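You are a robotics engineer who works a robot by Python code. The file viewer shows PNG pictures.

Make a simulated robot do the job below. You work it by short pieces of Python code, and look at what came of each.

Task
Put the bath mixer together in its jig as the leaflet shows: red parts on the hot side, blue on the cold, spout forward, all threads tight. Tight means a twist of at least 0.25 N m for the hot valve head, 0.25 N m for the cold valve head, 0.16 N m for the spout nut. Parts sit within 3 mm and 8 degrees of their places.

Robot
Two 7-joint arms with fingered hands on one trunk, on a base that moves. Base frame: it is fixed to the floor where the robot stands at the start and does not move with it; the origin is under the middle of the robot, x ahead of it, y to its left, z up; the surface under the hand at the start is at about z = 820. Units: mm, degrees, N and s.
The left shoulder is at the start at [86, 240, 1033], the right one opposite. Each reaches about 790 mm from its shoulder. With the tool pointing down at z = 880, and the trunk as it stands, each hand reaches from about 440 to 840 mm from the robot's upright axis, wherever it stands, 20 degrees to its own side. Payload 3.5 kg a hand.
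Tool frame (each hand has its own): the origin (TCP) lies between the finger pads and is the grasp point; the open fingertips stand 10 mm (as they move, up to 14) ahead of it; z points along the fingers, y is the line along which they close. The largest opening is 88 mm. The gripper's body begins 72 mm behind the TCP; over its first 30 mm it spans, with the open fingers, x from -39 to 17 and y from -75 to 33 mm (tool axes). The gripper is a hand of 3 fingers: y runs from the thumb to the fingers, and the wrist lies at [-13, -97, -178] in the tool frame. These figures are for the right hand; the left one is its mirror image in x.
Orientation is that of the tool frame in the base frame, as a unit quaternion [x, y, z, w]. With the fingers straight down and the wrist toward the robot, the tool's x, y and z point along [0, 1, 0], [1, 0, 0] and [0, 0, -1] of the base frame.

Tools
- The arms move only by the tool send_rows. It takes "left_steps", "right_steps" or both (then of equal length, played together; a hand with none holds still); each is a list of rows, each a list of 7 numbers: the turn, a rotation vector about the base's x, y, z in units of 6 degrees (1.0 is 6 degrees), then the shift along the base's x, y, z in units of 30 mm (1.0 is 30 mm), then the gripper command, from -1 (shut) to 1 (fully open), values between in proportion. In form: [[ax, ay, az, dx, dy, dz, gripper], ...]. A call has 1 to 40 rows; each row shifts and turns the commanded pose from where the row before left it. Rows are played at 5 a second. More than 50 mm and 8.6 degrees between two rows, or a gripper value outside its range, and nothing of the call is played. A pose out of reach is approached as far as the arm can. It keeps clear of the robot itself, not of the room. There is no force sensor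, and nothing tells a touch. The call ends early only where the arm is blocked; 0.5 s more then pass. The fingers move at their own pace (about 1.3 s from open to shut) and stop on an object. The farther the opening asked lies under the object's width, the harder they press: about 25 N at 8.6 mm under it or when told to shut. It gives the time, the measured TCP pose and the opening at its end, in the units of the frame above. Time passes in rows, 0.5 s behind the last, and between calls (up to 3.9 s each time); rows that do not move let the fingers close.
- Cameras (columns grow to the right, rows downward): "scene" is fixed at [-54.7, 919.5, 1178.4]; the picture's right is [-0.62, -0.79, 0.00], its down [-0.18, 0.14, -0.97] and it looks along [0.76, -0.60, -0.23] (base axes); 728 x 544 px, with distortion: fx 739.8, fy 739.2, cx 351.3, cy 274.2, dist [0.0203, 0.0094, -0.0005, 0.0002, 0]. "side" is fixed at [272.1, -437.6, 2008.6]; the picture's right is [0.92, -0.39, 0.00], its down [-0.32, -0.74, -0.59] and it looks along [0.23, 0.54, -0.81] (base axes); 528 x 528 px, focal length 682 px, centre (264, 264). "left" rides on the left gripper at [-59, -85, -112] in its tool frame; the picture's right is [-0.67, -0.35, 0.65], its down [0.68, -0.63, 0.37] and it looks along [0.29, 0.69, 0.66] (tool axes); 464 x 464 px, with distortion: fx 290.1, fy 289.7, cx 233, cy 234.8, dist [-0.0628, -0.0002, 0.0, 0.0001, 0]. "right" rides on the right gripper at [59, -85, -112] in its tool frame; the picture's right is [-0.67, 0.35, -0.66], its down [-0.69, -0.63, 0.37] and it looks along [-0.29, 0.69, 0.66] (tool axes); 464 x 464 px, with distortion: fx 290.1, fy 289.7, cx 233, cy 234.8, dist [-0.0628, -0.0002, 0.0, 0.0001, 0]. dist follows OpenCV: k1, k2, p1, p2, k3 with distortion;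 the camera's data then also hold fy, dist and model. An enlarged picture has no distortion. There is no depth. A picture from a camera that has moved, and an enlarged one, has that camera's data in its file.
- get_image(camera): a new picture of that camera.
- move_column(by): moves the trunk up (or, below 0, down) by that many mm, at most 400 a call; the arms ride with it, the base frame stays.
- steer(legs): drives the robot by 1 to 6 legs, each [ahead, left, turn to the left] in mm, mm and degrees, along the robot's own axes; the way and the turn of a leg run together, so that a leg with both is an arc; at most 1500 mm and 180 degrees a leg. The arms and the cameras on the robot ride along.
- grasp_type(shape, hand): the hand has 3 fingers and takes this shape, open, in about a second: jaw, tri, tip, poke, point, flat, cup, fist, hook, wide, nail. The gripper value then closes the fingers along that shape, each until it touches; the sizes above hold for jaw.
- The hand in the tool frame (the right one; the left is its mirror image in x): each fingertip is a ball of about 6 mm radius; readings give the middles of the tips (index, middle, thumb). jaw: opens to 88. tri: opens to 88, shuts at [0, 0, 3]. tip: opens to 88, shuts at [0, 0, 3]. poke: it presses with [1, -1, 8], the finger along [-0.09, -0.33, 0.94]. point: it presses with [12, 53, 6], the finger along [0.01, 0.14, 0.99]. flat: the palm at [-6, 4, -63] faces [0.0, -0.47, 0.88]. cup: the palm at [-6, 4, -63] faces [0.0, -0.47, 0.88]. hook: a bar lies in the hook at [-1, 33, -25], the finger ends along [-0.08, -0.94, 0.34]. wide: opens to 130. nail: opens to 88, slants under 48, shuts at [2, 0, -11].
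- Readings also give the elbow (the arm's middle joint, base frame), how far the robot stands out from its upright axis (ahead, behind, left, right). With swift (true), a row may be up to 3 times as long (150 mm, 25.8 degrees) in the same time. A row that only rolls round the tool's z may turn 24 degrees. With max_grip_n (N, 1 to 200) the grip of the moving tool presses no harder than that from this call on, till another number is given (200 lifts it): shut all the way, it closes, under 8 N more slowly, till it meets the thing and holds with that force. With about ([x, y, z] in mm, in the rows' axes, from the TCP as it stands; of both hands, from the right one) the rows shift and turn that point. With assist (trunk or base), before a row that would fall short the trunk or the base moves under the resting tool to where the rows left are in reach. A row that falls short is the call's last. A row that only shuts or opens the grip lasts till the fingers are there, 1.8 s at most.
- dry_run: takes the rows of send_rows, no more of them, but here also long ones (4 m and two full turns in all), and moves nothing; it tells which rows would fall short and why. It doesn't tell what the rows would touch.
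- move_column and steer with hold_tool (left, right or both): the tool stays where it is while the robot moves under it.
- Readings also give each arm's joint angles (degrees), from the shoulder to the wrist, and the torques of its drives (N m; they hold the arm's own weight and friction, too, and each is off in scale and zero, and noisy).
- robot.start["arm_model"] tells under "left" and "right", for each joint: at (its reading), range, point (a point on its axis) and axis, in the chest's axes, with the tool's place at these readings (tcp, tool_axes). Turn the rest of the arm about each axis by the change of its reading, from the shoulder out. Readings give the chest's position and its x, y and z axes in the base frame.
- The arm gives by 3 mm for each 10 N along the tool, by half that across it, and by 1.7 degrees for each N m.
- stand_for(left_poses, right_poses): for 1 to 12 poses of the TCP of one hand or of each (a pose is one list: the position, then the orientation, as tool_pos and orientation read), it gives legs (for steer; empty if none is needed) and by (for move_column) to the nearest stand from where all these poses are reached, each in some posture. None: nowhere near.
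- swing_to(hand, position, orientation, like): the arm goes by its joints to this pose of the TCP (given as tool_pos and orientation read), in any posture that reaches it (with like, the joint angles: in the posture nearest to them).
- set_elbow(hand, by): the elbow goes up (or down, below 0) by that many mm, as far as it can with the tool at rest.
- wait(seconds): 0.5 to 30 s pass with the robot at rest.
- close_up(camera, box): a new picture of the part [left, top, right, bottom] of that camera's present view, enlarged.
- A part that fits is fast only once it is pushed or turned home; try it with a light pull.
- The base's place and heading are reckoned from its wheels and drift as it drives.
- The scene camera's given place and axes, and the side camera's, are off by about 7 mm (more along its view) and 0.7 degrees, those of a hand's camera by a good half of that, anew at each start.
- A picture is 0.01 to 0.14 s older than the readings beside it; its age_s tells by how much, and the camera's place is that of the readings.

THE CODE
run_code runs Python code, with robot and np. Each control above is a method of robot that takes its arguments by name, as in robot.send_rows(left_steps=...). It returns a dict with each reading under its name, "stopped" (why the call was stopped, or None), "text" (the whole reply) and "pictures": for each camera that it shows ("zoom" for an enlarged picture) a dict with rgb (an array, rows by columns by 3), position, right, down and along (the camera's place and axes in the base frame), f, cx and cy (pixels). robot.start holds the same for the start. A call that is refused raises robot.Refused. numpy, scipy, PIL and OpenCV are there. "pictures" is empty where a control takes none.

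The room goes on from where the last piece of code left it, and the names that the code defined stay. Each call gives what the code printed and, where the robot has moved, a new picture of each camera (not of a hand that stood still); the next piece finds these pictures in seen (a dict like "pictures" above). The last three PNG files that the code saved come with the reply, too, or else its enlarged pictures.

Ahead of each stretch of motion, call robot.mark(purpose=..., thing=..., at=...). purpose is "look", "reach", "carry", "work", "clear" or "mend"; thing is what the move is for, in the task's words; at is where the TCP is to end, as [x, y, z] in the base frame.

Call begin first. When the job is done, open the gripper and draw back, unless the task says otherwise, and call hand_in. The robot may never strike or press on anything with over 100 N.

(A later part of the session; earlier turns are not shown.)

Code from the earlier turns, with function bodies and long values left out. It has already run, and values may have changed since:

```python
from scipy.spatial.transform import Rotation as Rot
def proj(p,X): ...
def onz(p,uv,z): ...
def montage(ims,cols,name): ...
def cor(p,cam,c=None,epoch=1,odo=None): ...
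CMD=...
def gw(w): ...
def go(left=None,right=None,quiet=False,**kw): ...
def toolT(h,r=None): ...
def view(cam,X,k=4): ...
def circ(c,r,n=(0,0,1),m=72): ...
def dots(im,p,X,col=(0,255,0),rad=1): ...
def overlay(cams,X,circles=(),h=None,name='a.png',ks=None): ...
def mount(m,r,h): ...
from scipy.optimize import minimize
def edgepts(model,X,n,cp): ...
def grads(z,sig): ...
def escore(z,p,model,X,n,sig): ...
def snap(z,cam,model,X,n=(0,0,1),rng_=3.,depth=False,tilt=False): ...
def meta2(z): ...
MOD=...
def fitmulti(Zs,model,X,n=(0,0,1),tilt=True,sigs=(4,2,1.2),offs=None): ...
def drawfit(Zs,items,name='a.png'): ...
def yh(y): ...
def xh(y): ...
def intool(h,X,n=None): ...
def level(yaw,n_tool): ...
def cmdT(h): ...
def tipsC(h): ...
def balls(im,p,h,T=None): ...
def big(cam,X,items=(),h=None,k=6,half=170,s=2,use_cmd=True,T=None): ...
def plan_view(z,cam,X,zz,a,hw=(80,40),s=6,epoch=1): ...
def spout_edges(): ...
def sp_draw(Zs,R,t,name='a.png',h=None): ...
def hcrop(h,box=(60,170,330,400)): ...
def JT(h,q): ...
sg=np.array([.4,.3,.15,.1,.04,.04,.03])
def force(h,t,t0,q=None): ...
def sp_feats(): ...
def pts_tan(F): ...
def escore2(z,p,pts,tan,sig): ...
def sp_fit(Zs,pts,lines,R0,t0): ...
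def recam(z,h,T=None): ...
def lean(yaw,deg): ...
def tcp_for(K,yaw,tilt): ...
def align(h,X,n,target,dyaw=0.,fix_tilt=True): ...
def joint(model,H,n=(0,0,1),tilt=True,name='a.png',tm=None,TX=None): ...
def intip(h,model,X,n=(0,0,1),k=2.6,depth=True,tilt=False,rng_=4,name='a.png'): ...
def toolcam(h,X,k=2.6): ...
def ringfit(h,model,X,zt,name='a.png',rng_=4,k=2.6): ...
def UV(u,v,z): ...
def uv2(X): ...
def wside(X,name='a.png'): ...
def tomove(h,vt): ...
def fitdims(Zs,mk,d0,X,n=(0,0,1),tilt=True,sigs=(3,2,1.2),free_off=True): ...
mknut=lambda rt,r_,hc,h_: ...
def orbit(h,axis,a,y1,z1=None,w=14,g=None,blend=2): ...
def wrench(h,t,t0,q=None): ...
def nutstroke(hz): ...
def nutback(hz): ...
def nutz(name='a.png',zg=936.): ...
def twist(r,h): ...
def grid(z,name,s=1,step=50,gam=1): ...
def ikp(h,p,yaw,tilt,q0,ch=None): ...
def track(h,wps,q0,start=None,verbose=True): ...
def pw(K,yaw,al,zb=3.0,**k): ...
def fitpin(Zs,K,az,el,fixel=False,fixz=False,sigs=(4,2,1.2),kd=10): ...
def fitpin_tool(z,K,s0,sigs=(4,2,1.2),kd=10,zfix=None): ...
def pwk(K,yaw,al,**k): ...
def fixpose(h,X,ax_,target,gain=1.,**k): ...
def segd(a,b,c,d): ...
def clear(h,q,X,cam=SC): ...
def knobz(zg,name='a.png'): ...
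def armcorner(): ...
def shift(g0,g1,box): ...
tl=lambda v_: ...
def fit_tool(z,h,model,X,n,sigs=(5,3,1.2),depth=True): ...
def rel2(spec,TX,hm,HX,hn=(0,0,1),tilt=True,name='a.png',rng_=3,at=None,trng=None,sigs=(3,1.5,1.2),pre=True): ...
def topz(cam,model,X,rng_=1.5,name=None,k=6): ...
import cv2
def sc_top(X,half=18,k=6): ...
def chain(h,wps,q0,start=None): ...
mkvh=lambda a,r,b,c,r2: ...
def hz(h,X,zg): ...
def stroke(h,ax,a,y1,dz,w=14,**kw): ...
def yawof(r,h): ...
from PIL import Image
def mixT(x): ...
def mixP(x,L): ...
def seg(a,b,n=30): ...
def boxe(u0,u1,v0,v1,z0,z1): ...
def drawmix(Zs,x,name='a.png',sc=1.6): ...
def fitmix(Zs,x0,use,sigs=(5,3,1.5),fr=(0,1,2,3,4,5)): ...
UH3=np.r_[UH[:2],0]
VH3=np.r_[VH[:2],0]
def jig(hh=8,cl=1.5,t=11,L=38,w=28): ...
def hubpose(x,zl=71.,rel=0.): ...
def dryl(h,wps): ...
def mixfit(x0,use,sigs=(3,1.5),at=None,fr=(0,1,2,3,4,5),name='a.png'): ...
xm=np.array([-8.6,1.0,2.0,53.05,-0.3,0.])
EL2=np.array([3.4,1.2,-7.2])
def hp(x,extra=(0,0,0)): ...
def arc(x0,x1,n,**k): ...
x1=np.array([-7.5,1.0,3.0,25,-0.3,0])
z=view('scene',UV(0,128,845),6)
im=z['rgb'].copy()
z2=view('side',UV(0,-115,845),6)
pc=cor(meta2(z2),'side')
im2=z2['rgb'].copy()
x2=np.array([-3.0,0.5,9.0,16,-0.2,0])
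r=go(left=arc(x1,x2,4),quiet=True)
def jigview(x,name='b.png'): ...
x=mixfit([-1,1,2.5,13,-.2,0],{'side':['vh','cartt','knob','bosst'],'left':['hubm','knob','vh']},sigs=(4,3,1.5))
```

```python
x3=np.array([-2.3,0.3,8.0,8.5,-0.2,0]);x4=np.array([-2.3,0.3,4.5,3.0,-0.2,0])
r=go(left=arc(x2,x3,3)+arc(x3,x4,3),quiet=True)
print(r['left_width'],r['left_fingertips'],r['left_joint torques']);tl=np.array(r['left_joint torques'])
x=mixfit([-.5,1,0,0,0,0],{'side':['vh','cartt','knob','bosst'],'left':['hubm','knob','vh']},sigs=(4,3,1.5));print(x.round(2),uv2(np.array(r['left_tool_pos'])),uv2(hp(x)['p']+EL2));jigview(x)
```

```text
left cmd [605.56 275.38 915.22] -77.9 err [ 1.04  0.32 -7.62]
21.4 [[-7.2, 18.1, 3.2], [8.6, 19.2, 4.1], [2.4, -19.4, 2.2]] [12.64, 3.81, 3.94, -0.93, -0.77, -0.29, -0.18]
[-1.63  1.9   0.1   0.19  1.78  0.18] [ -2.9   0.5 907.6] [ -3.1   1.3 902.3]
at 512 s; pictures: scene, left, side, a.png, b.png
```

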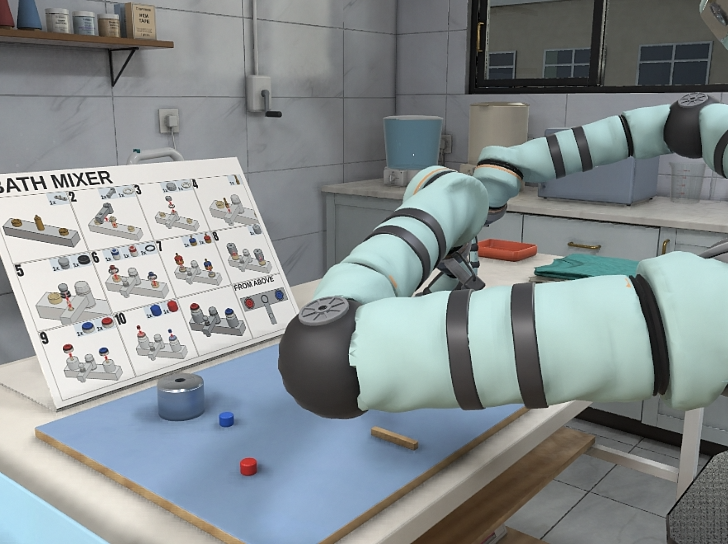

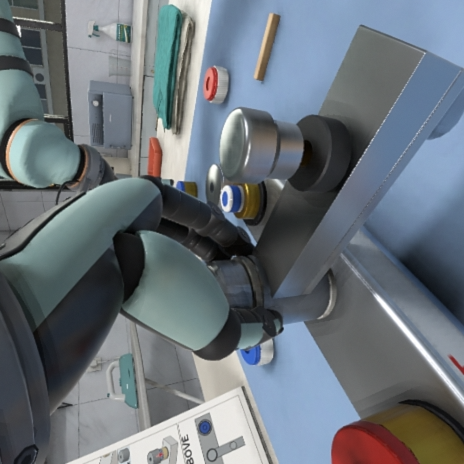

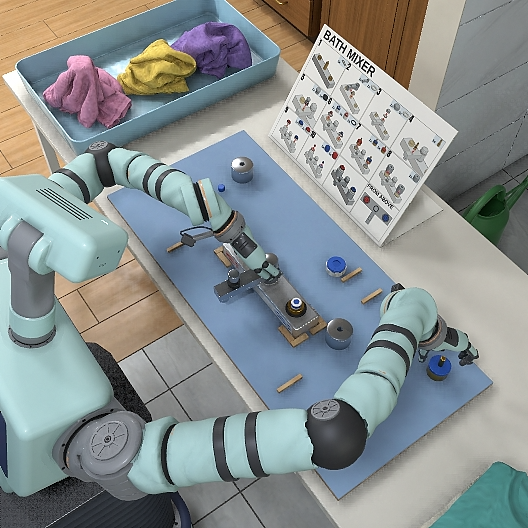

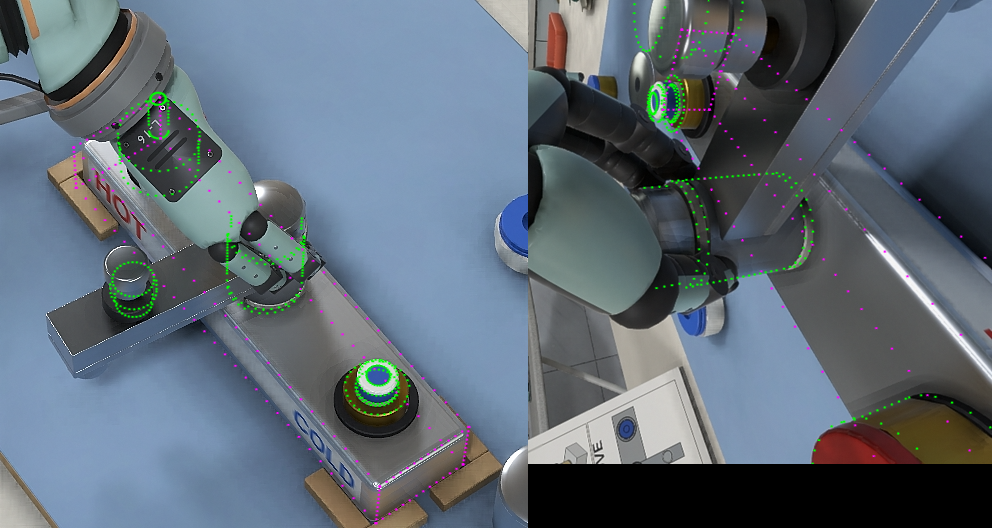

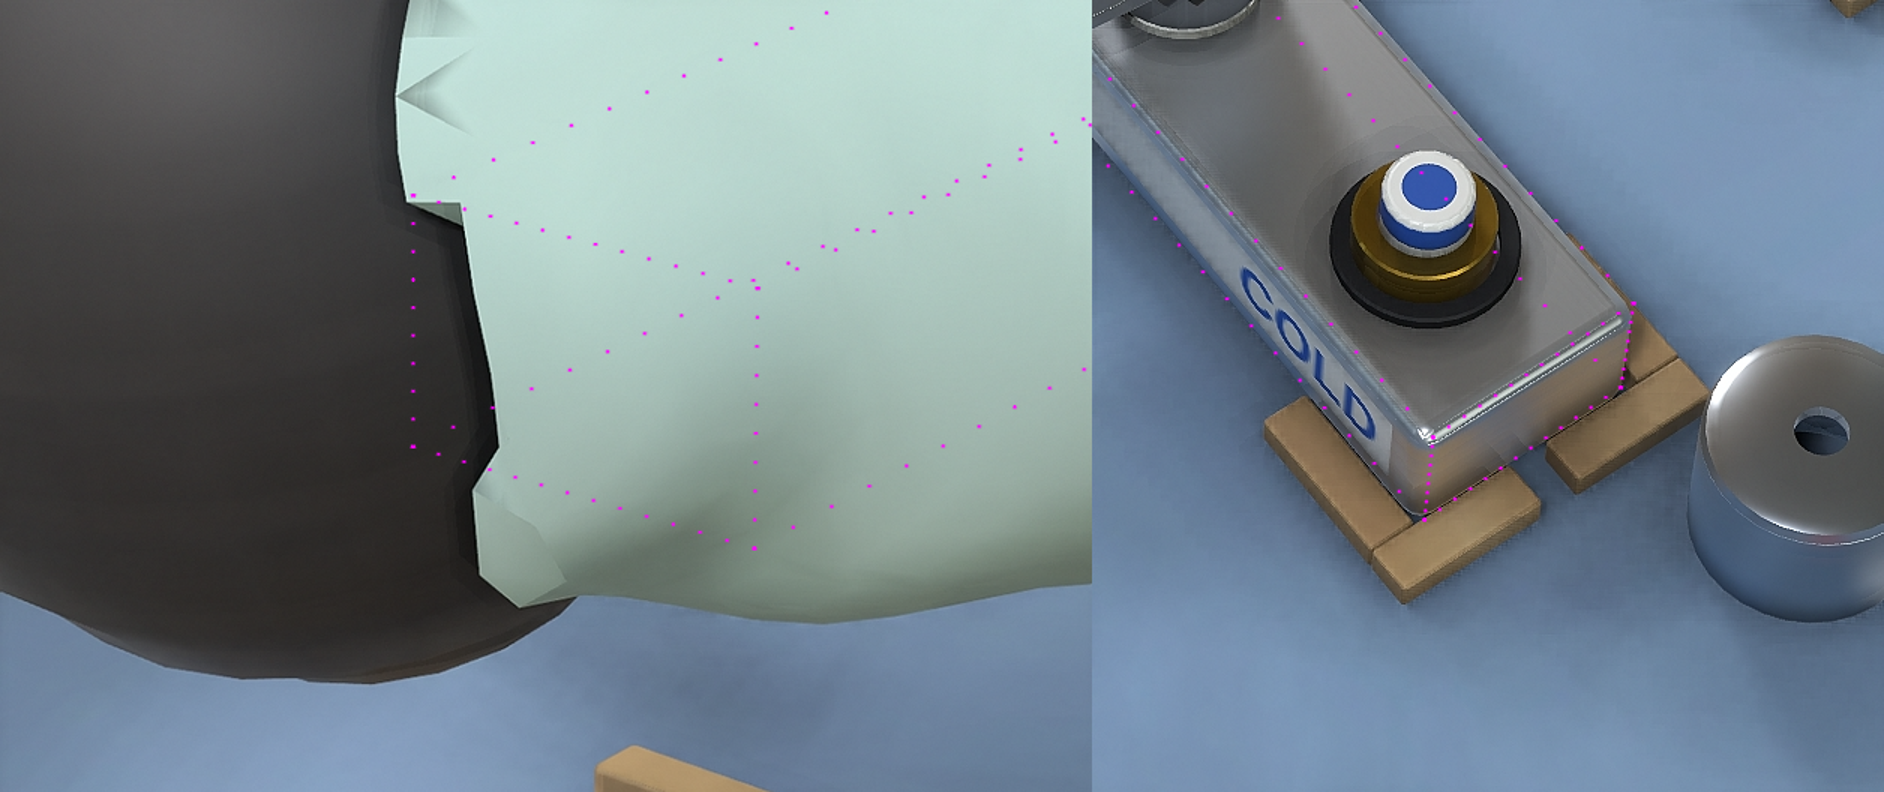

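```python
r=go(left=[dict(d=[0,0,-1],n=1),dict(g=gw(54),gnow=True,n=1,hold=1)],quiet=True);print(r['left_width'],force('left',tl,r['left_joint torques']).round(1))
if r['left_width']>46:
    robot.mark(purpose='reach',thing='hot valve head',at=[589,364,900])
    EL3=np.array([3.0,0.8,-6.3])
    W=[dict(p=UV(-5,1,935)-EL3,tilt=VH3*-22,via=True),dict(p=UV(-5,15,962)-EL3,tilt=VH3*-10,via=True,g=gw(58)),dict(p=UV(0,78,958)-EL3,tilt=VH3*0,yaw=-70,via=True),dict(p=UV(0,91,930)-EL3,yaw=-66,v=22)]
    r=go(left=W)
    x=mixfit([-.5,1,0,0,0,0],{'side':['vh','cartt','knob','hubm','bosst']},sigs=(3,1.5),fr=(0,1,4));print(x.round(2));jigview(x)
    print(intip('left',MOD['vh'],mixP(x,(0,90,94.2)),name='c.png'))
```

```text
left cmd [605.56 275.38 914.22] -77.9 err [ 2.54  2.32 -8.42]
52.6 [ 4.8  1.  -2.6]
t 516.0 stopped None
left [589.6, 366.0, 928.8] yaw -66.1 tilt [-0.04 -0.36] w 55.7 tri tips [[-7.5, 35.0, 3.6], [7.0, 35.0, 3.5], [-0.5, -35.9, 2.2]]
   q [86.4, 58.4, -47.9, 99.1, 125.7, -84.6, 4.3] tq [15.01, 3.15, 4.12, 0.02, 0.36, 0.14, 0.03] elb [345.1, 638.0, 1029.8]
    left cmd [587.49 363.98 936.3 ] -66 err [ 2.11  2.02 -7.5 ]
[1.26 1.03 0.   0.   0.01 0.  ]
(array([0.95, 1.03, 1.67]), array([-0.  ,  0.01, -1.  ]), array([0.37, 0.55, 0.75]))
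at 516 s; pictures: scene, left, side, a.png, b.png, c.png
```

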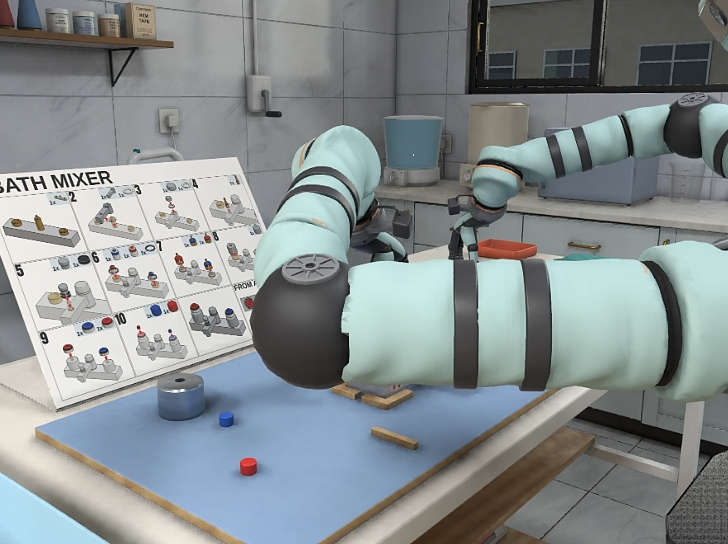

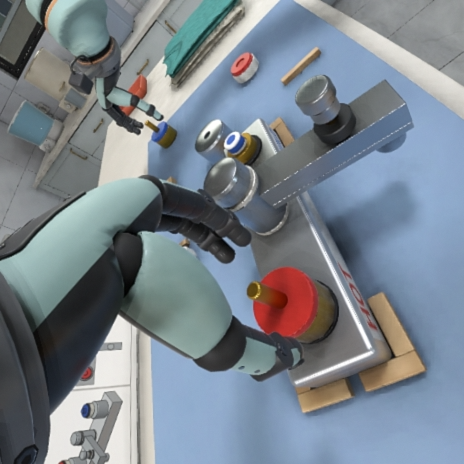

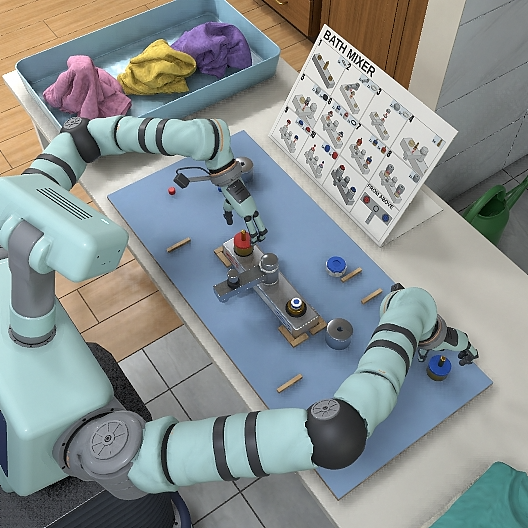

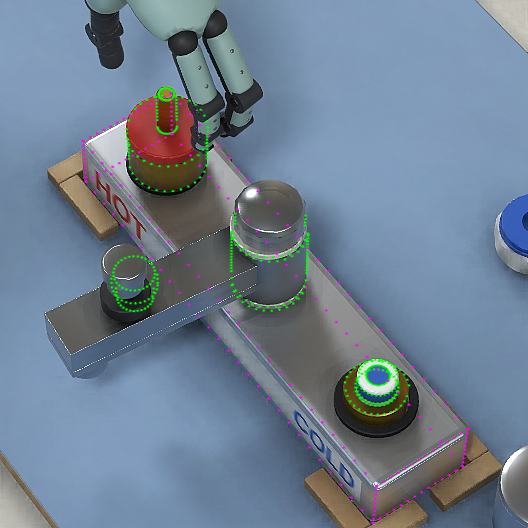

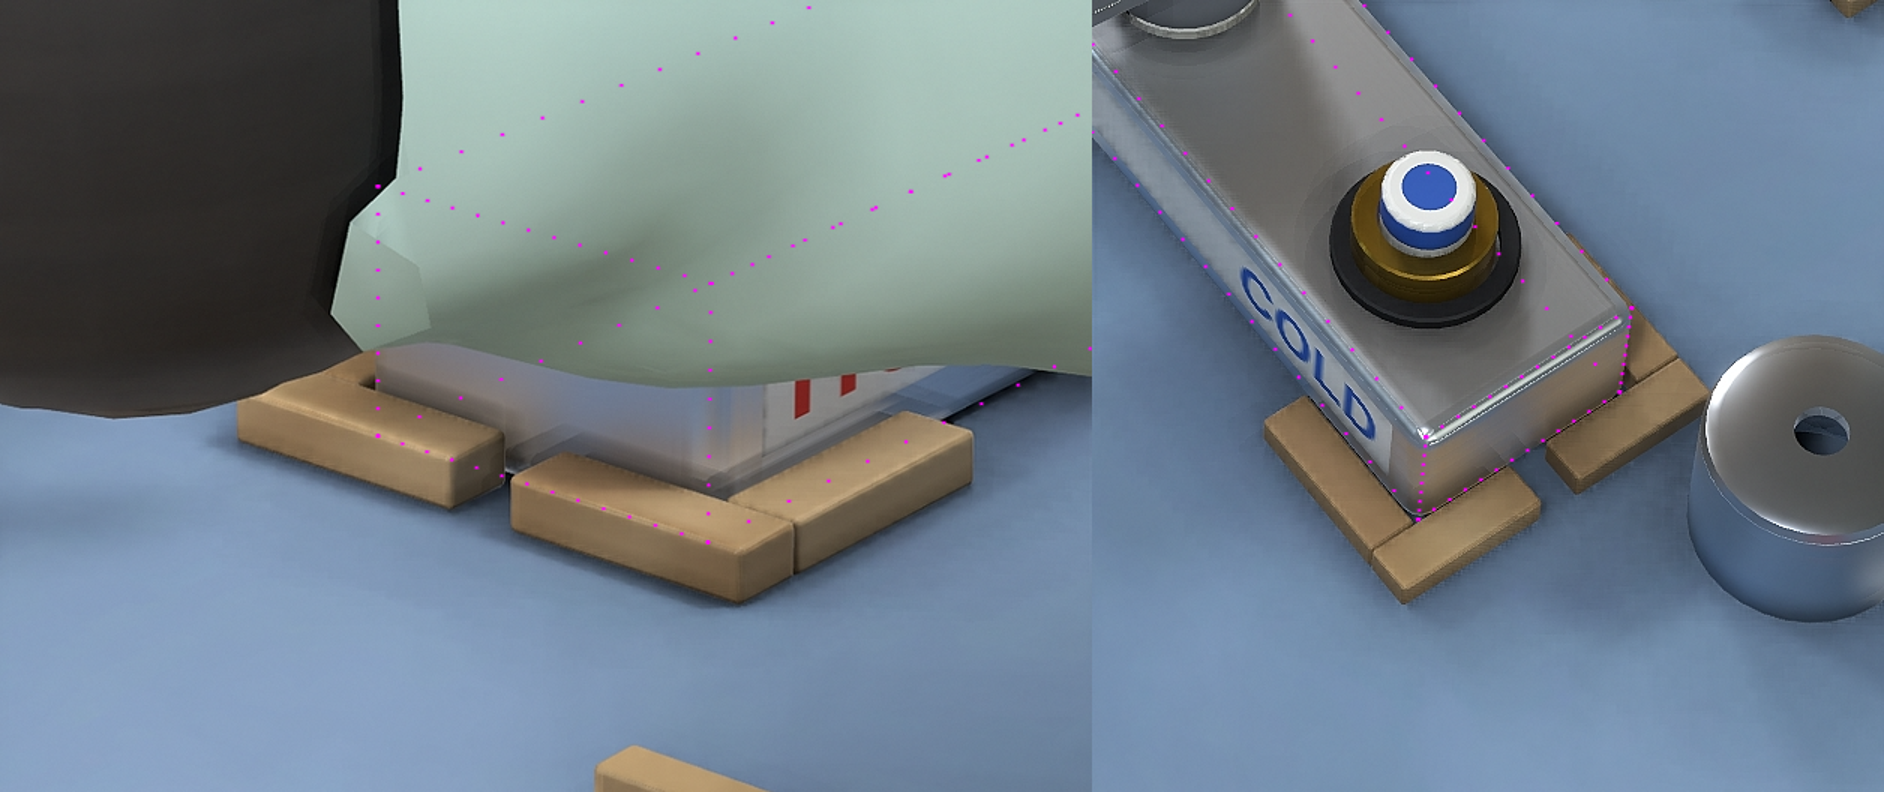

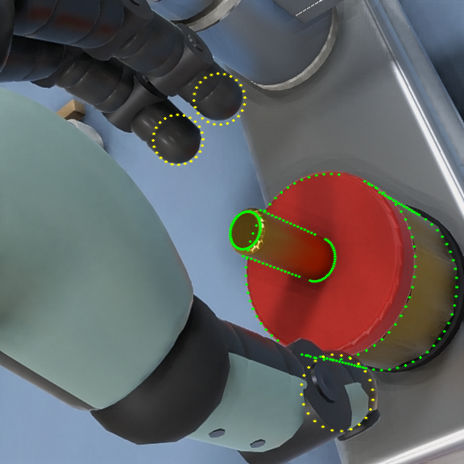

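```python
z=view('side',UV(-50,0,905),6);pc=cor(meta2(z),'side')
zl=recam(view('left',UV(-50,0,905),1.8),'left');pl_=cor(meta2(zl),'left')
def spoutE(phi,x):
    R=Rot.from_euler('z',phi,degrees=True).as_matrix();return mixP(x,boxe(-114,-18,-12,12,53,73.4)@R.T)
ims=[]
for zz,pp in((z,pc),(zl,pl_)):
    im=cv2.resize(zz['rgb'],None,fx=1,fy=1);dots(im,pp,spoutE(0,x),(255,0,255),.5);dots(im,pp,edgepts(MOD['knob'],mixP(x,(-80.2,0,108.4)),(0,0,1),pp['position'])[0],rad=.5);dots(im,pp,edgepts(MOD['hubm'],mixP(x,(0,0,79)),(0,0,1),pp['position'])[0],rad=.5)
    ims.append(cv2.resize(im,None,fx=1.8,fy=1.8,interpolation=cv2.INTER_CUBIC))
montage(ims,2,'a.png')
```

```text
at 516 s; pictures: a.png
```

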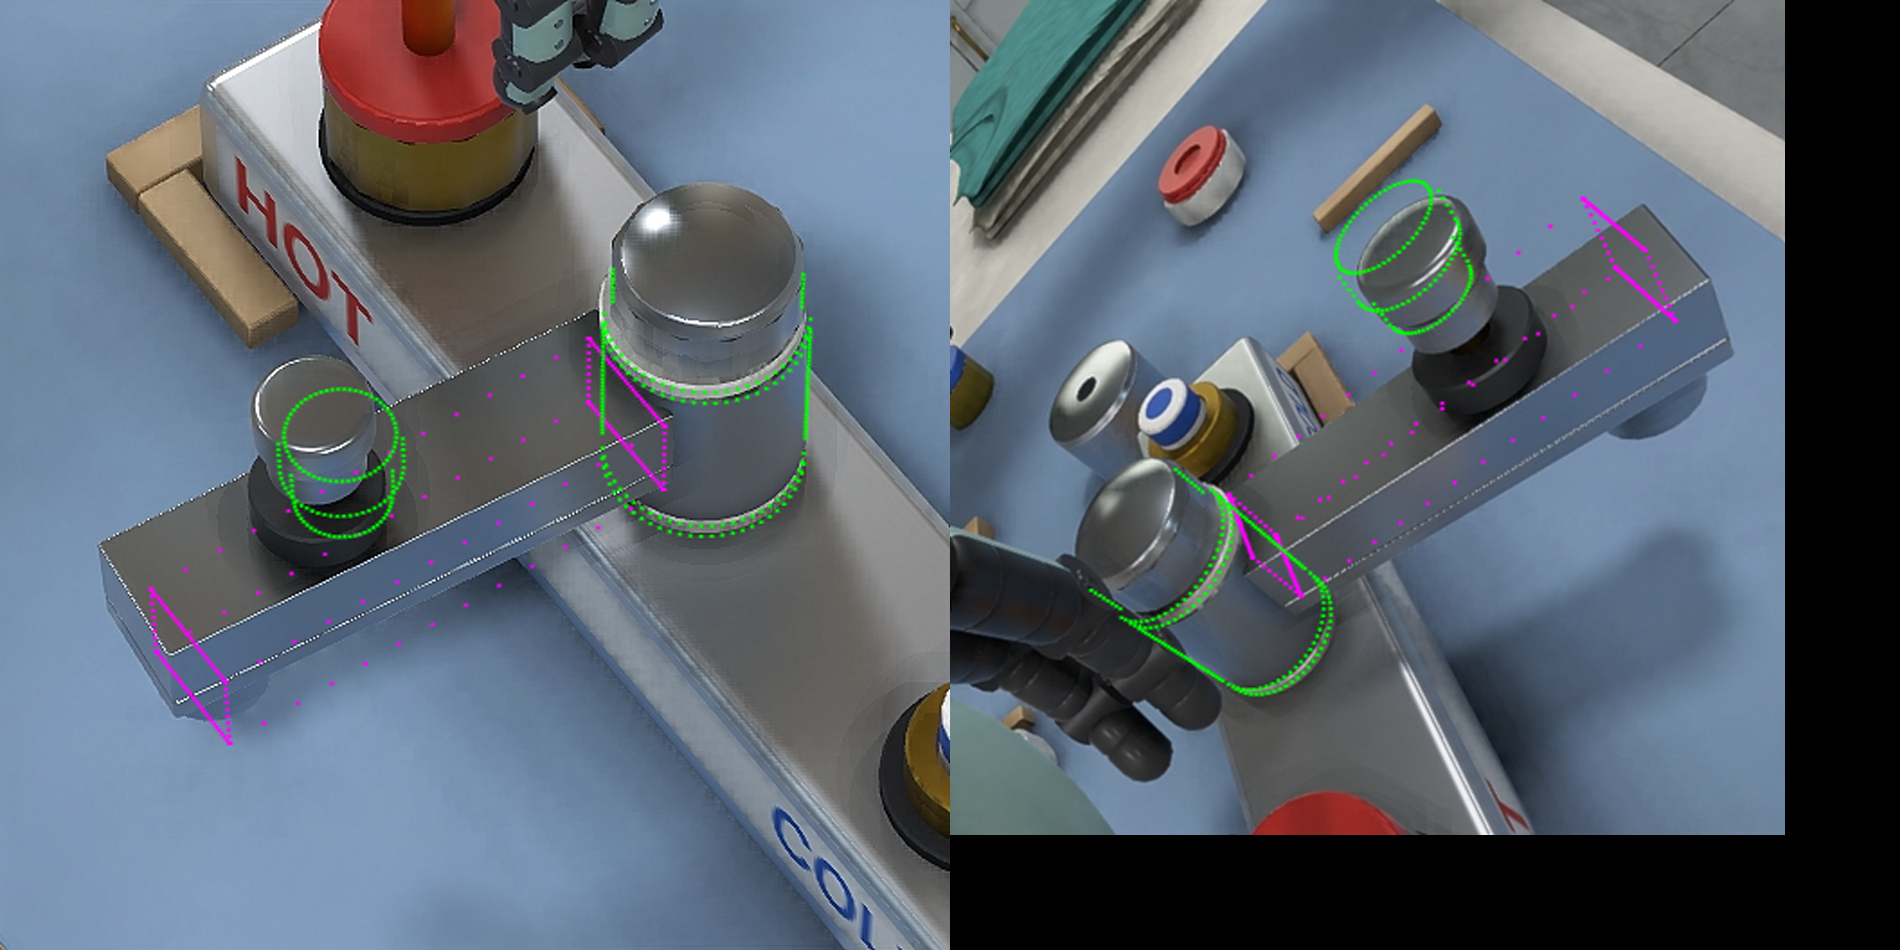

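```python
cs=[uv2(onz(pc,np.array(q)/1.8,907.0))[:2] for q in[(100,545),(168,655),(597,312),(670,418)]];print(np.array(cs))
m0=(cs[0]+cs[1])/2;m1=(cs[2]+cs[3])/2;print('dir',np.degrees(np.arctan2(*(m1-m0)[::-1])),m0,m1)
def linescore(z,p,pts,tan,sig):
    uv=proj(p,pts)-.5;t=proj(p,pts+.1*tan)-.5-uv;t/=np.linalg.norm(t,axis=1)[:,None]+1e-9
    gx,gy=grads(z,sig);mx=uv[None,:,0].astype(np.float32);my=uv[None,:,1].astype(np.float32)
    a=cv2.remap(gx,mx,my,cv2.INTER_CUBIC)[0];b=cv2.remap(gy,mx,my,cv2.INTER_CUBIC)[0]
    return np.mean(np.sqrt(np.linalg.norm(-a*t[:,1:]+b*t[:,:1],axis=1)+.003))
def spoutang(x,phi0=-5,name='a.png'):
    z=view('side',UV(-50,0,905),6);pc=cor(meta2(z),'side')
    def pts(y):
        R=mixT(x)[1]@Rot.from_euler('z',y[0],degrees=True).as_matrix();w=13+y[2]
        L=np.vstack([seg((-118,w+y[1],73.4),(-22,w+y[1],73.4),60),seg((-118,-w+y[1],73.4),(-22,-w+y[1],73.4),60)]);return mixT(x)[0]+L@R.T,np.tile(R[:,0],(120,1))
    y=np.array([phi0,0,0.])
    for s in(4,2,1.2): y=minimize(lambda y:-linescore(z,pc,*pts(y),s),y,method='Nelder-Mead',options=dict(initial_simplex=np.vstack([y,y+np.eye(3)*.6]))).x
    im=z['rgb'].copy();dots(im,pc,pts(y)[0][::3],rad=.5);Image.fromarray(im).resize((900,900),Image.BICUBIC).save(name);return y.round(2)
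print(spoutang(x))
print(robot.get_image(camera='side').keys())
```

```text
[[-115.    26.1]
 [-117.9   -0.7]
 [ -12.    16.8]
 [ -14.9  -10.3]]
dir -5.242072986680625 [-116.45   12.7 ] [-13.45   3.25]
[-4.96  1.66  0.68]
dict_keys(['stopped', 'text', 'taken', 'pictures'])
at 516 s; pictures: a.png
```

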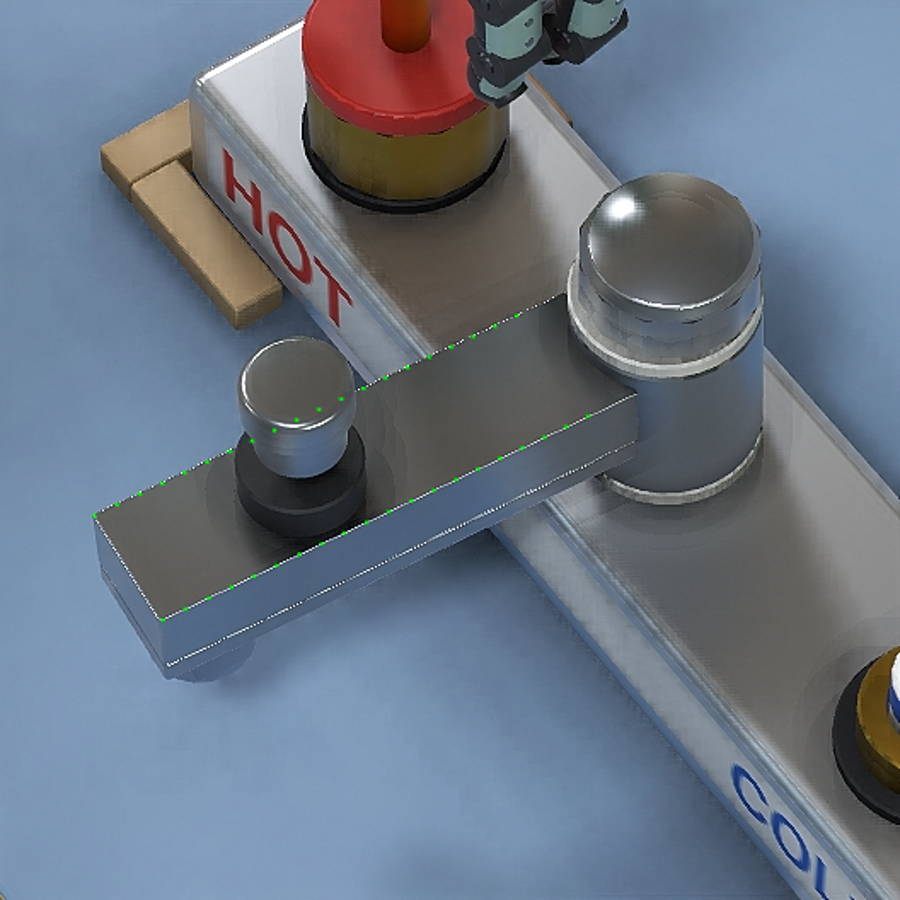

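```python
robot.mark(purpose='work',thing='hot valve head',at=[588,364,898])
r=go(left=[dict(d=[0.3,-0.1,-37.5],n=3,g=gw(50))],quiet=True);tfree=np.array(r['left_joint torques']);y_free=yawof(r,'left')
r=go(left=[dict(g=-1,gnow=True,n=1,hold=2)],quiet=True,max_grip_n=22)
print(r['left_width'],r['left_fingertips'],twist(r,'left'),force('left',r['left_joint torques'],tfree).round(1),wrench('left',r['left_joint torques'],tfree).round(2),y_free,yawof(r,'left'))
Zs=[view('left',mixP(x,(0,90,50)),3),view('side',mixP(x,(0,90,50)),6)]
```

```text
left cmd [587.79 363.88 898.8 ] -66 err [ 3.81  2.62 -4.8 ]
    left cmd [587.79 363.88 898.8 ] -66 err [ 4.21  2.22 -4.6 ]
31.3 [[-8.0, 23.0, 4.8], [6.9, 24.1, 3.5], [0.0, -23.4, 3.2]] -0.5 [-1.5  0.7  0.3] [-0.65  0.77  0.35 -0.02  0.17 -0.11] -66.23427465080395 -66.23427465080395
at 519 s; pictures: scene, left, side, 1568_zoom.png, 1570_zoom.png
```

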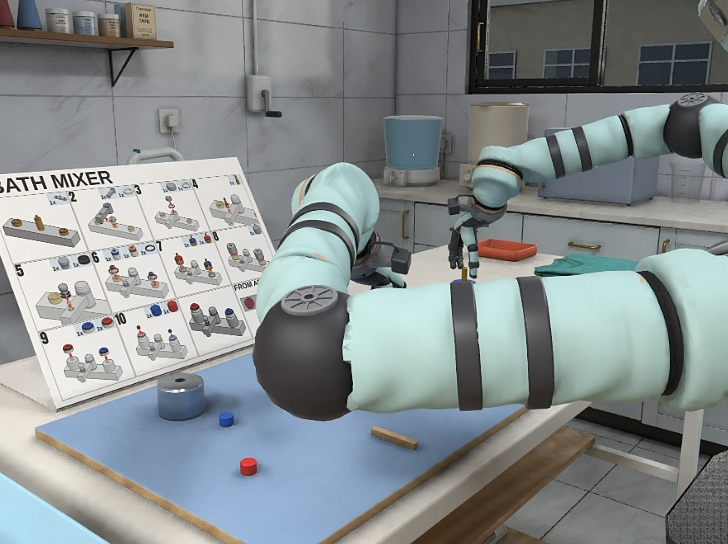

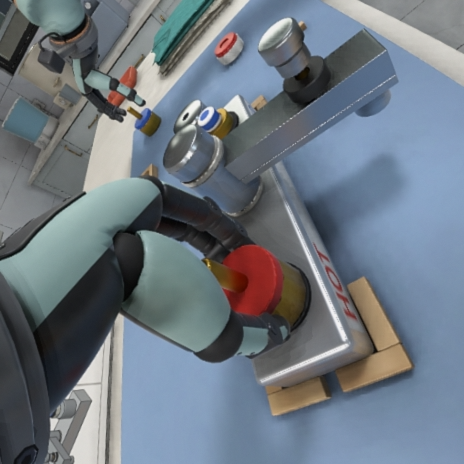

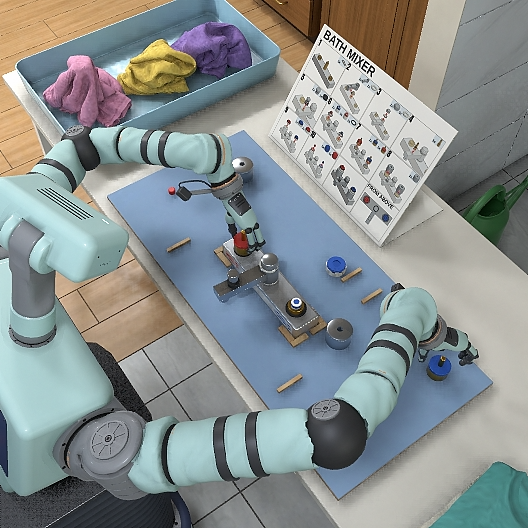

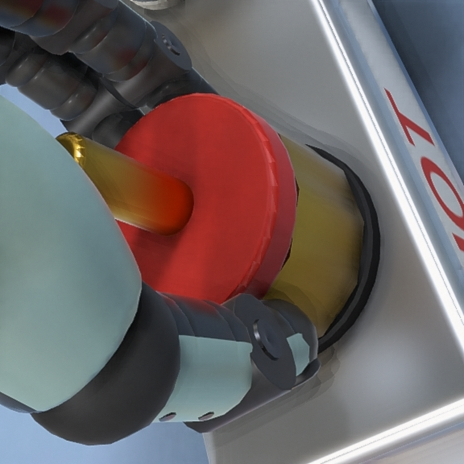

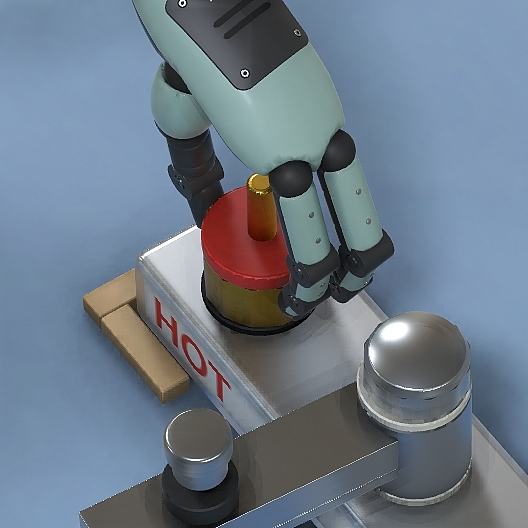

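```python
def turnby(h,dy,n,a=(0.5,0.7),dz=0,**k):
    y0=CMD[h]['yaw'];ax=CMD[h]['p'][:2]+(a[0]*xh(y0)+a[1]*yh(y0))[:2]
    wp=orbit(h,ax,np.array(a),y0+dy,CMD[h]['p'][2]+dz,w=abs(dy)/n+1e-6);wp[-1]['hold']=1
    return go(**{h:wp},quiet=True,**k)
def rep(r,h,tf):
    print('w',r[h+'_width'],r[h+'_fingertips'],'twist',twist(r,h),'F',force(h,r[h+'_joint torques'],tf).round(1),'W',wrench(h,r[h+'_joint torques'],tf).round(2),'lag',round(yawof(r,h)-CMD[h]['yaw'],2),r[h+'_joint torques'])
r=turnby('left',-12,3,dz=-0.7);rep(r,'left',tfree);print(tfree)
Zs2=[view('left',mixP(x,(0,90,50)),3),view('side',mixP(x,(0,90,50)),6)]
montage([cv2.resize(z['rgb'][150:360,160:370],None,fx=4,fy=4,interpolation=cv2.INTER_CUBIC) for z in(Zs[1],Zs2[1])],2,'a.png')
```

```text
left cmd [587.89 364.03 898.1 ] -78.0 err [ 4.11  1.37 -6.6 ]
w 31.3 [[-6.2, 23.7, 4.6], [9.0, 21.6, 3.1], [-4.5, -23.5, 1.9]] twist 5.9 F [-5.3  0.8 -0.8] W [-5.41  0.7  -0.83 -0.06 -0.15 -0.18] lag 0.29 [13.5, 3.3, 3.43, 2.43, 0.9, -0.28, -0.06]
[14.55  3.63  4.25  1.2   0.3   0.2   0.04]
at 520 s; pictures: scene, left, side, a.png
```

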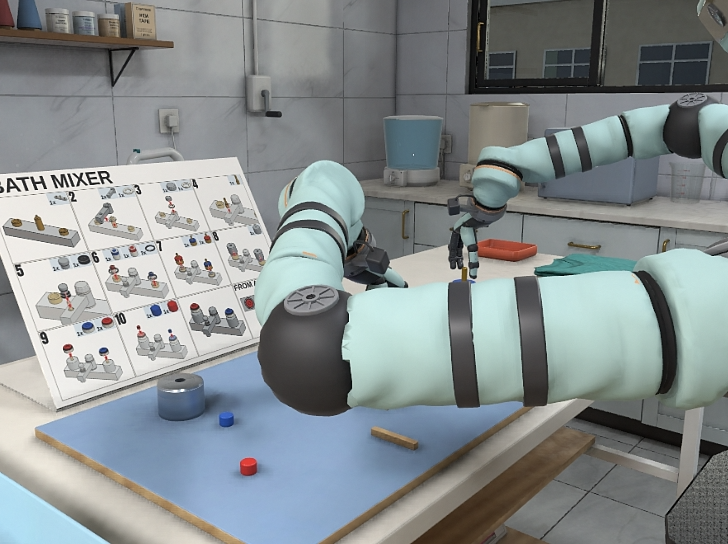

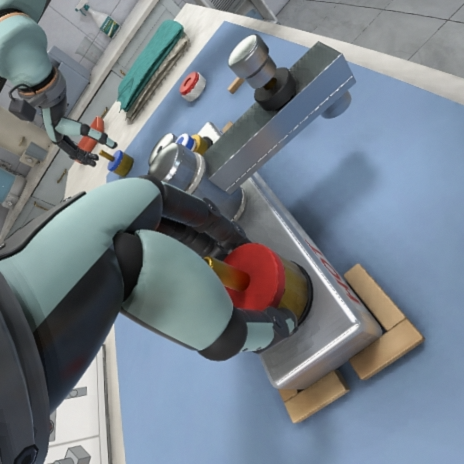

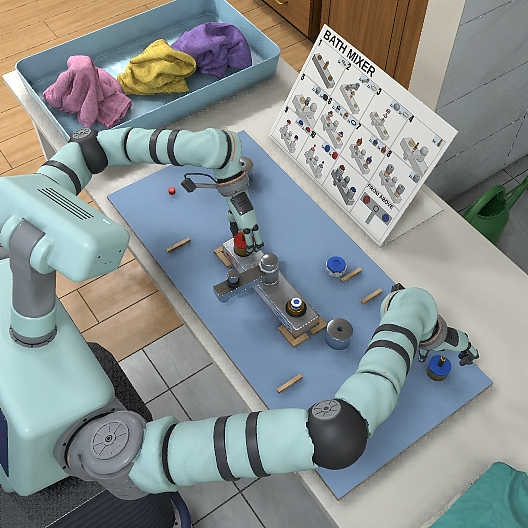

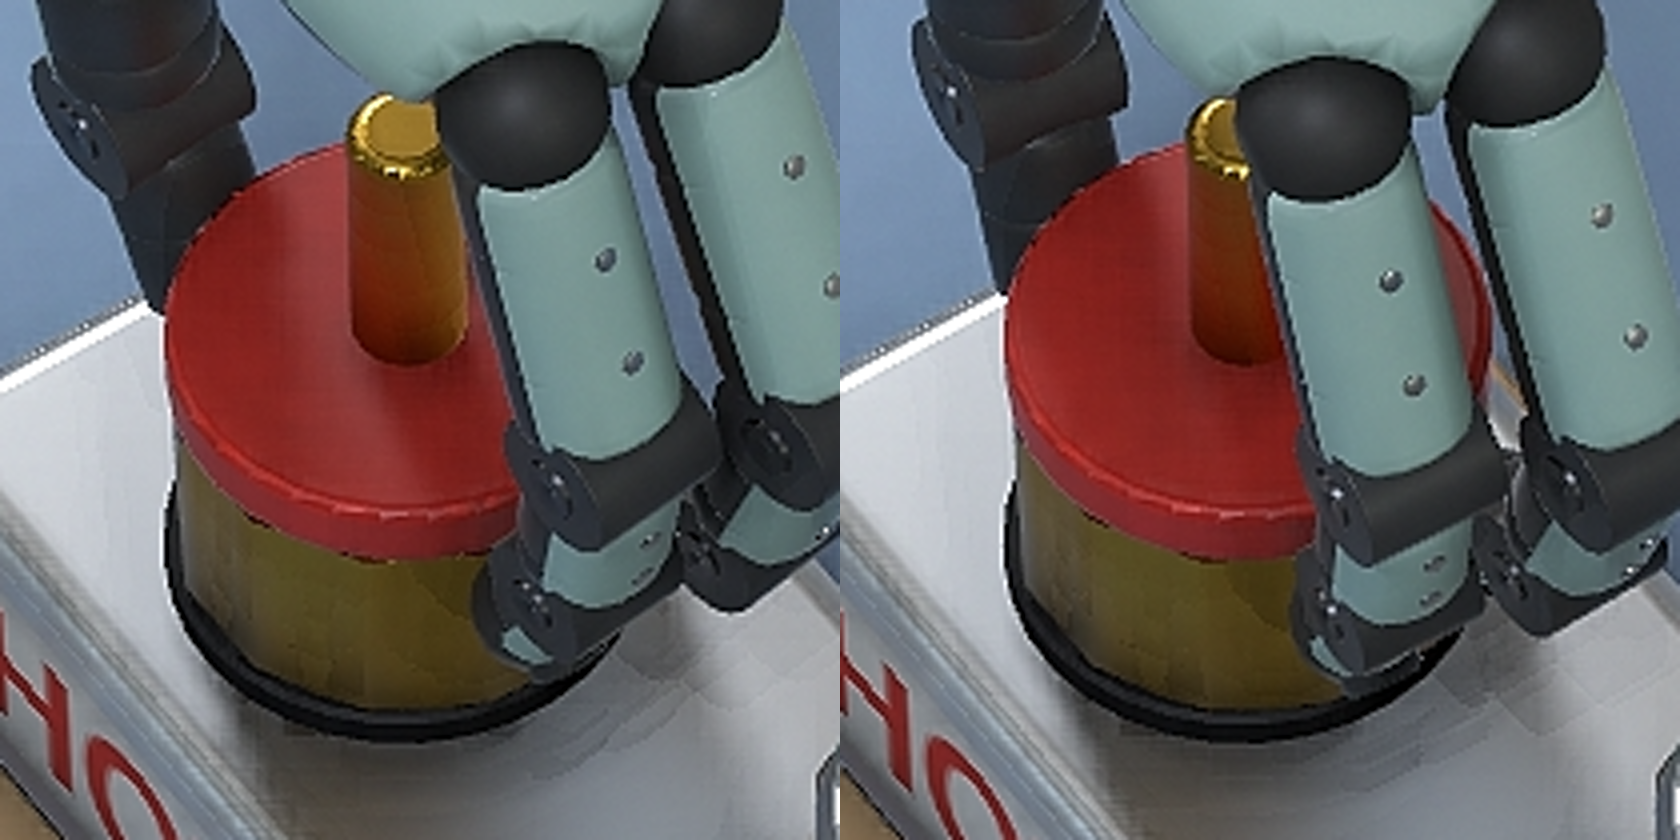

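```python
r=go(left=[dict(d=UH3*1.1+[0,0,-0.3],dyaw=-7,n=3,hold=1)],quiet=True);rep(r,'left',tfree);tl=np.array(r['left_joint torques']);yl=yawof(r,'left')
Zs3=[view('left',mixP(x,(0,90,50)),3),view('side',mixP(x,(0,90,50)),6)]
montage([cv2.resize(z['rgb'][150:360,160:370],None,fx=4,fy=4,interpolation=cv2.INTER_CUBIC) for z in(Zs[1],Zs3[1])],2,'a.png');Image.fromarray(Zs3[0]['rgb']).save('b.png')
```

```text
left cmd [588.97 364.26 897.8 ] -85.0 err [ 3.53  1.04 -6.3 ]
w 30.2 [[-8.0, 23.7, 4.0], [9.0, 21.6, 3.1], [-3.3, -22.7, 2.8]] twist 3.8 F [-3.  -0.6 -0.7] W [-0.89 -0.83 -0.59 -0.1   0.21 -0.57] lag 0.39 [14.43, 2.65, 3.73, 2.01, 0.84, 0.02, -0.25]
at 521 s; pictures: scene, left, side, a.png, b.png
```

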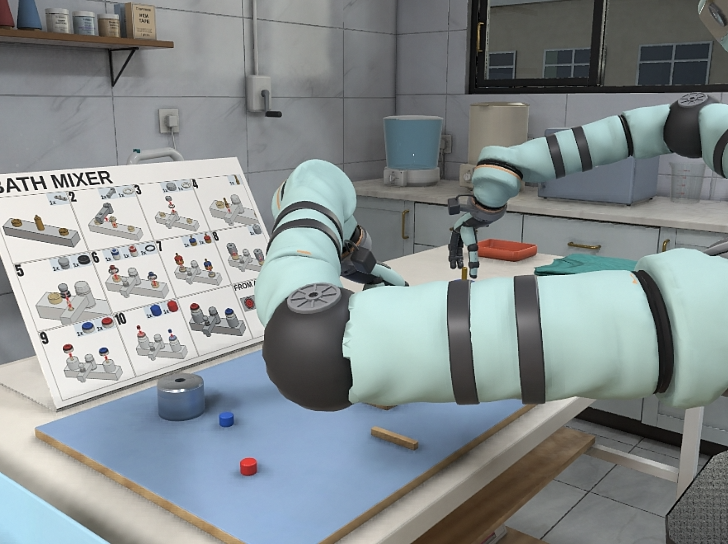

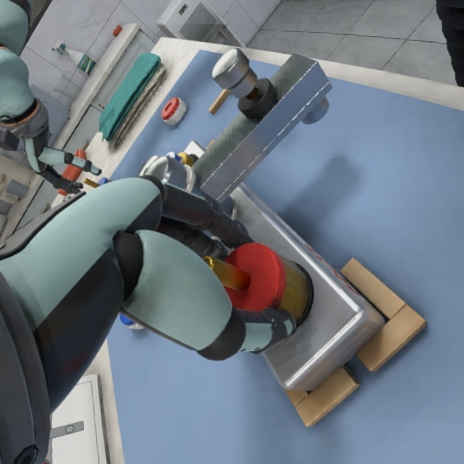

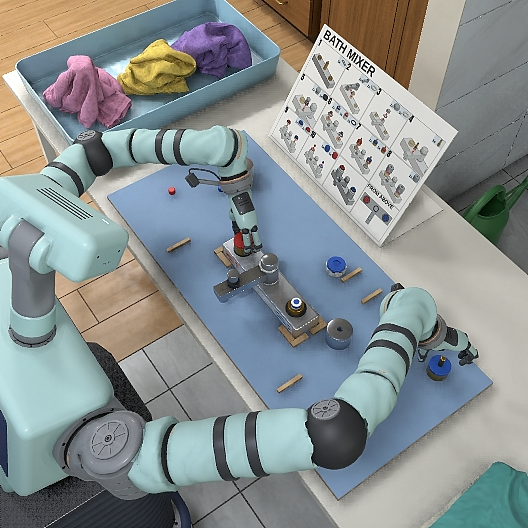

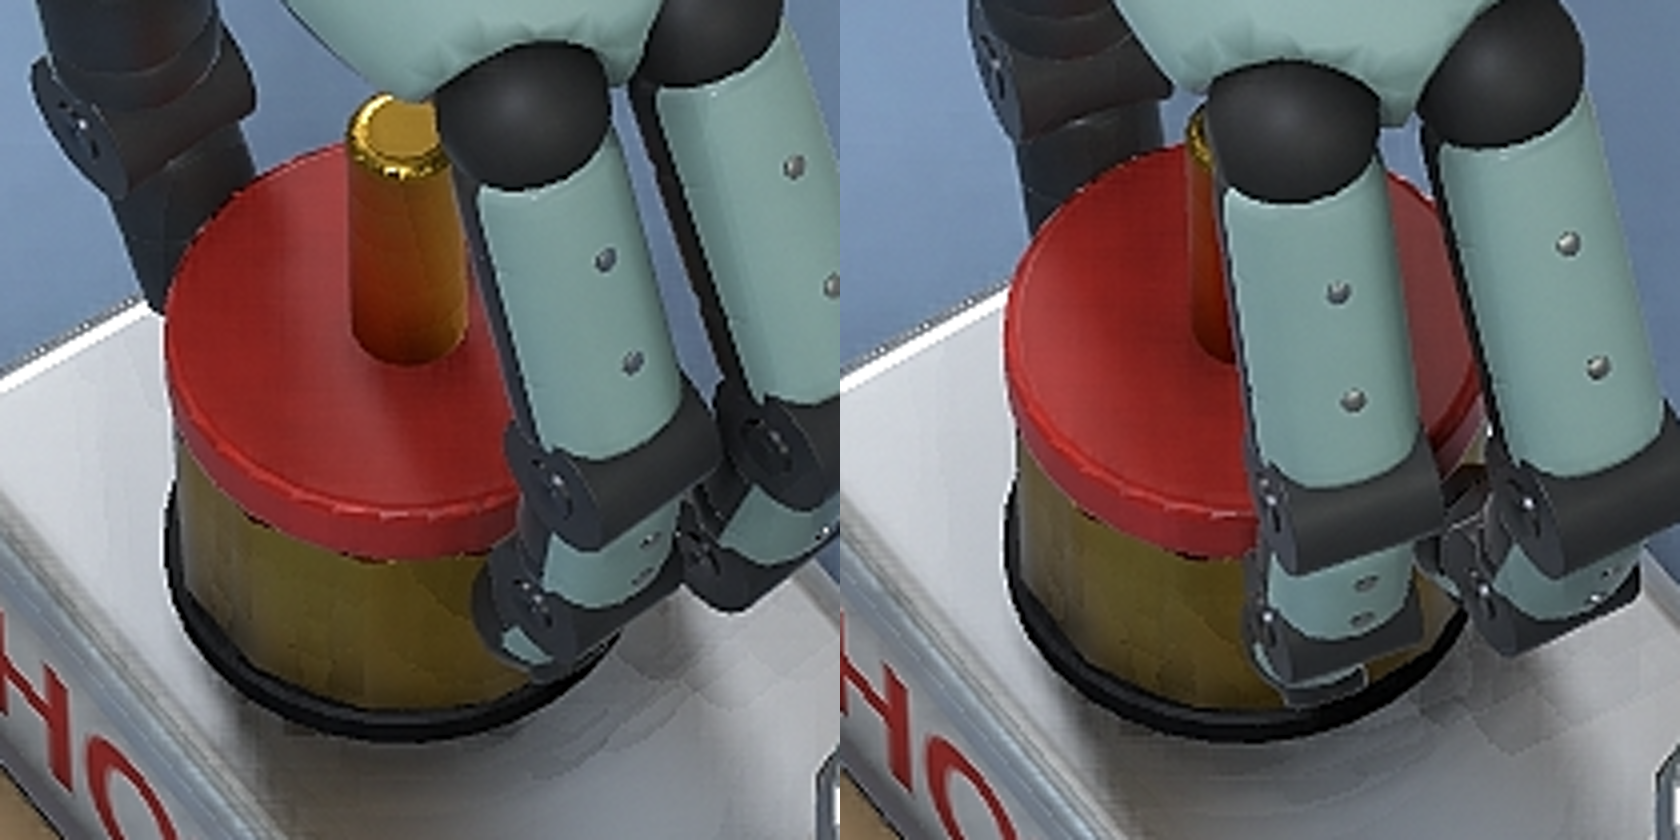

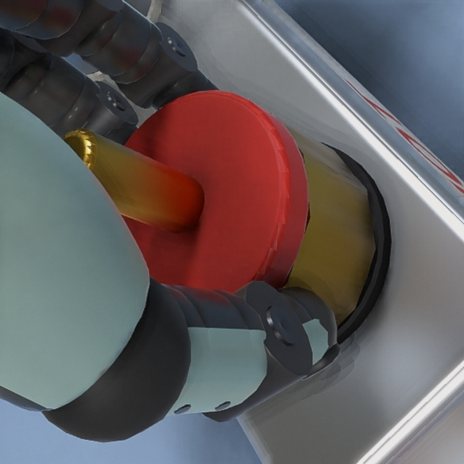

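```python
print(robot.start['arm_model']['left']['axis'][-1],JT('left',r['left_joint angles'])[-1].round(3),sg)
r=go(left=[dict(d=[0,0,-0.3],dyaw=-6,n=2,hold=1)],quiet=True,max_grip_n=30);rep(r,'left',tfree);tl=np.array(r['left_joint torques']);yl=yawof(r,'left');ql=r['left_joint angles']
Zs3=[view('left',mixP(x,(0,90,50)),3),view('side',mixP(x,(0,90,50)),6)]
montage([cv2.resize(z['rgb'][150:360,160:370],None,fx=4,fy=4,interpolation=cv2.INTER_CUBIC) for z in(Zs[1],Zs3[1])],2,'a.png')
if r['left_width']>27:
    r=go(left=[dict(g=gw(52),gnow=True,n=1,hold=1)],quiet=True);t0=np.array(r['left_joint torques'])
    print(r['left_width'],'W',wrench('left',tl,t0).round(2),'dt',(tl-t0).round(2),'yaw change',round(yl-yawof(r,'left'),2),(np.array(ql)-r['left_joint angles']).round(2))
```

```text
[-0.8055, -0.0014, 0.5926] [-0.03 -0.01  0.01 -0.06  0.6   0.8 ] [0.4  0.3  0.15 0.1  0.04 0.04 0.03]
    left cmd [588.97 364.26 897.5 ] -91.0 err [ 3.73  1.64 -5.3 ]
w 30.0 [[-6.9, 23.5, 2.7], [9.0, 21.6, 3.1], [-0.8, -22.8, 3.2]] twist 1.8 F [-6.1 -0.1 -1.7] W [-8.02 -0.45 -1.36 -0.04 -0.69 -0.16] lag 0.89 [14.7, 3.19, 3.1, 3.23, 0.97, -0.29, -0.28]
    left cmd [588.97 364.26 897.5 ] -91.0 err [ 1.83  1.14 -6.2 ]
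53.2 W [-10.22   0.76  -2.42  -0.31  -1.18   0.18] dt [-0.87 -0.05 -1.11  1.97  0.54 -0.47 -0.29] yaw change 0.8 [-0.1  0.1  0.2  0.3 -0.4  0.6  0.5]
at 523 s; pictures: scene, left, side, a.png
```

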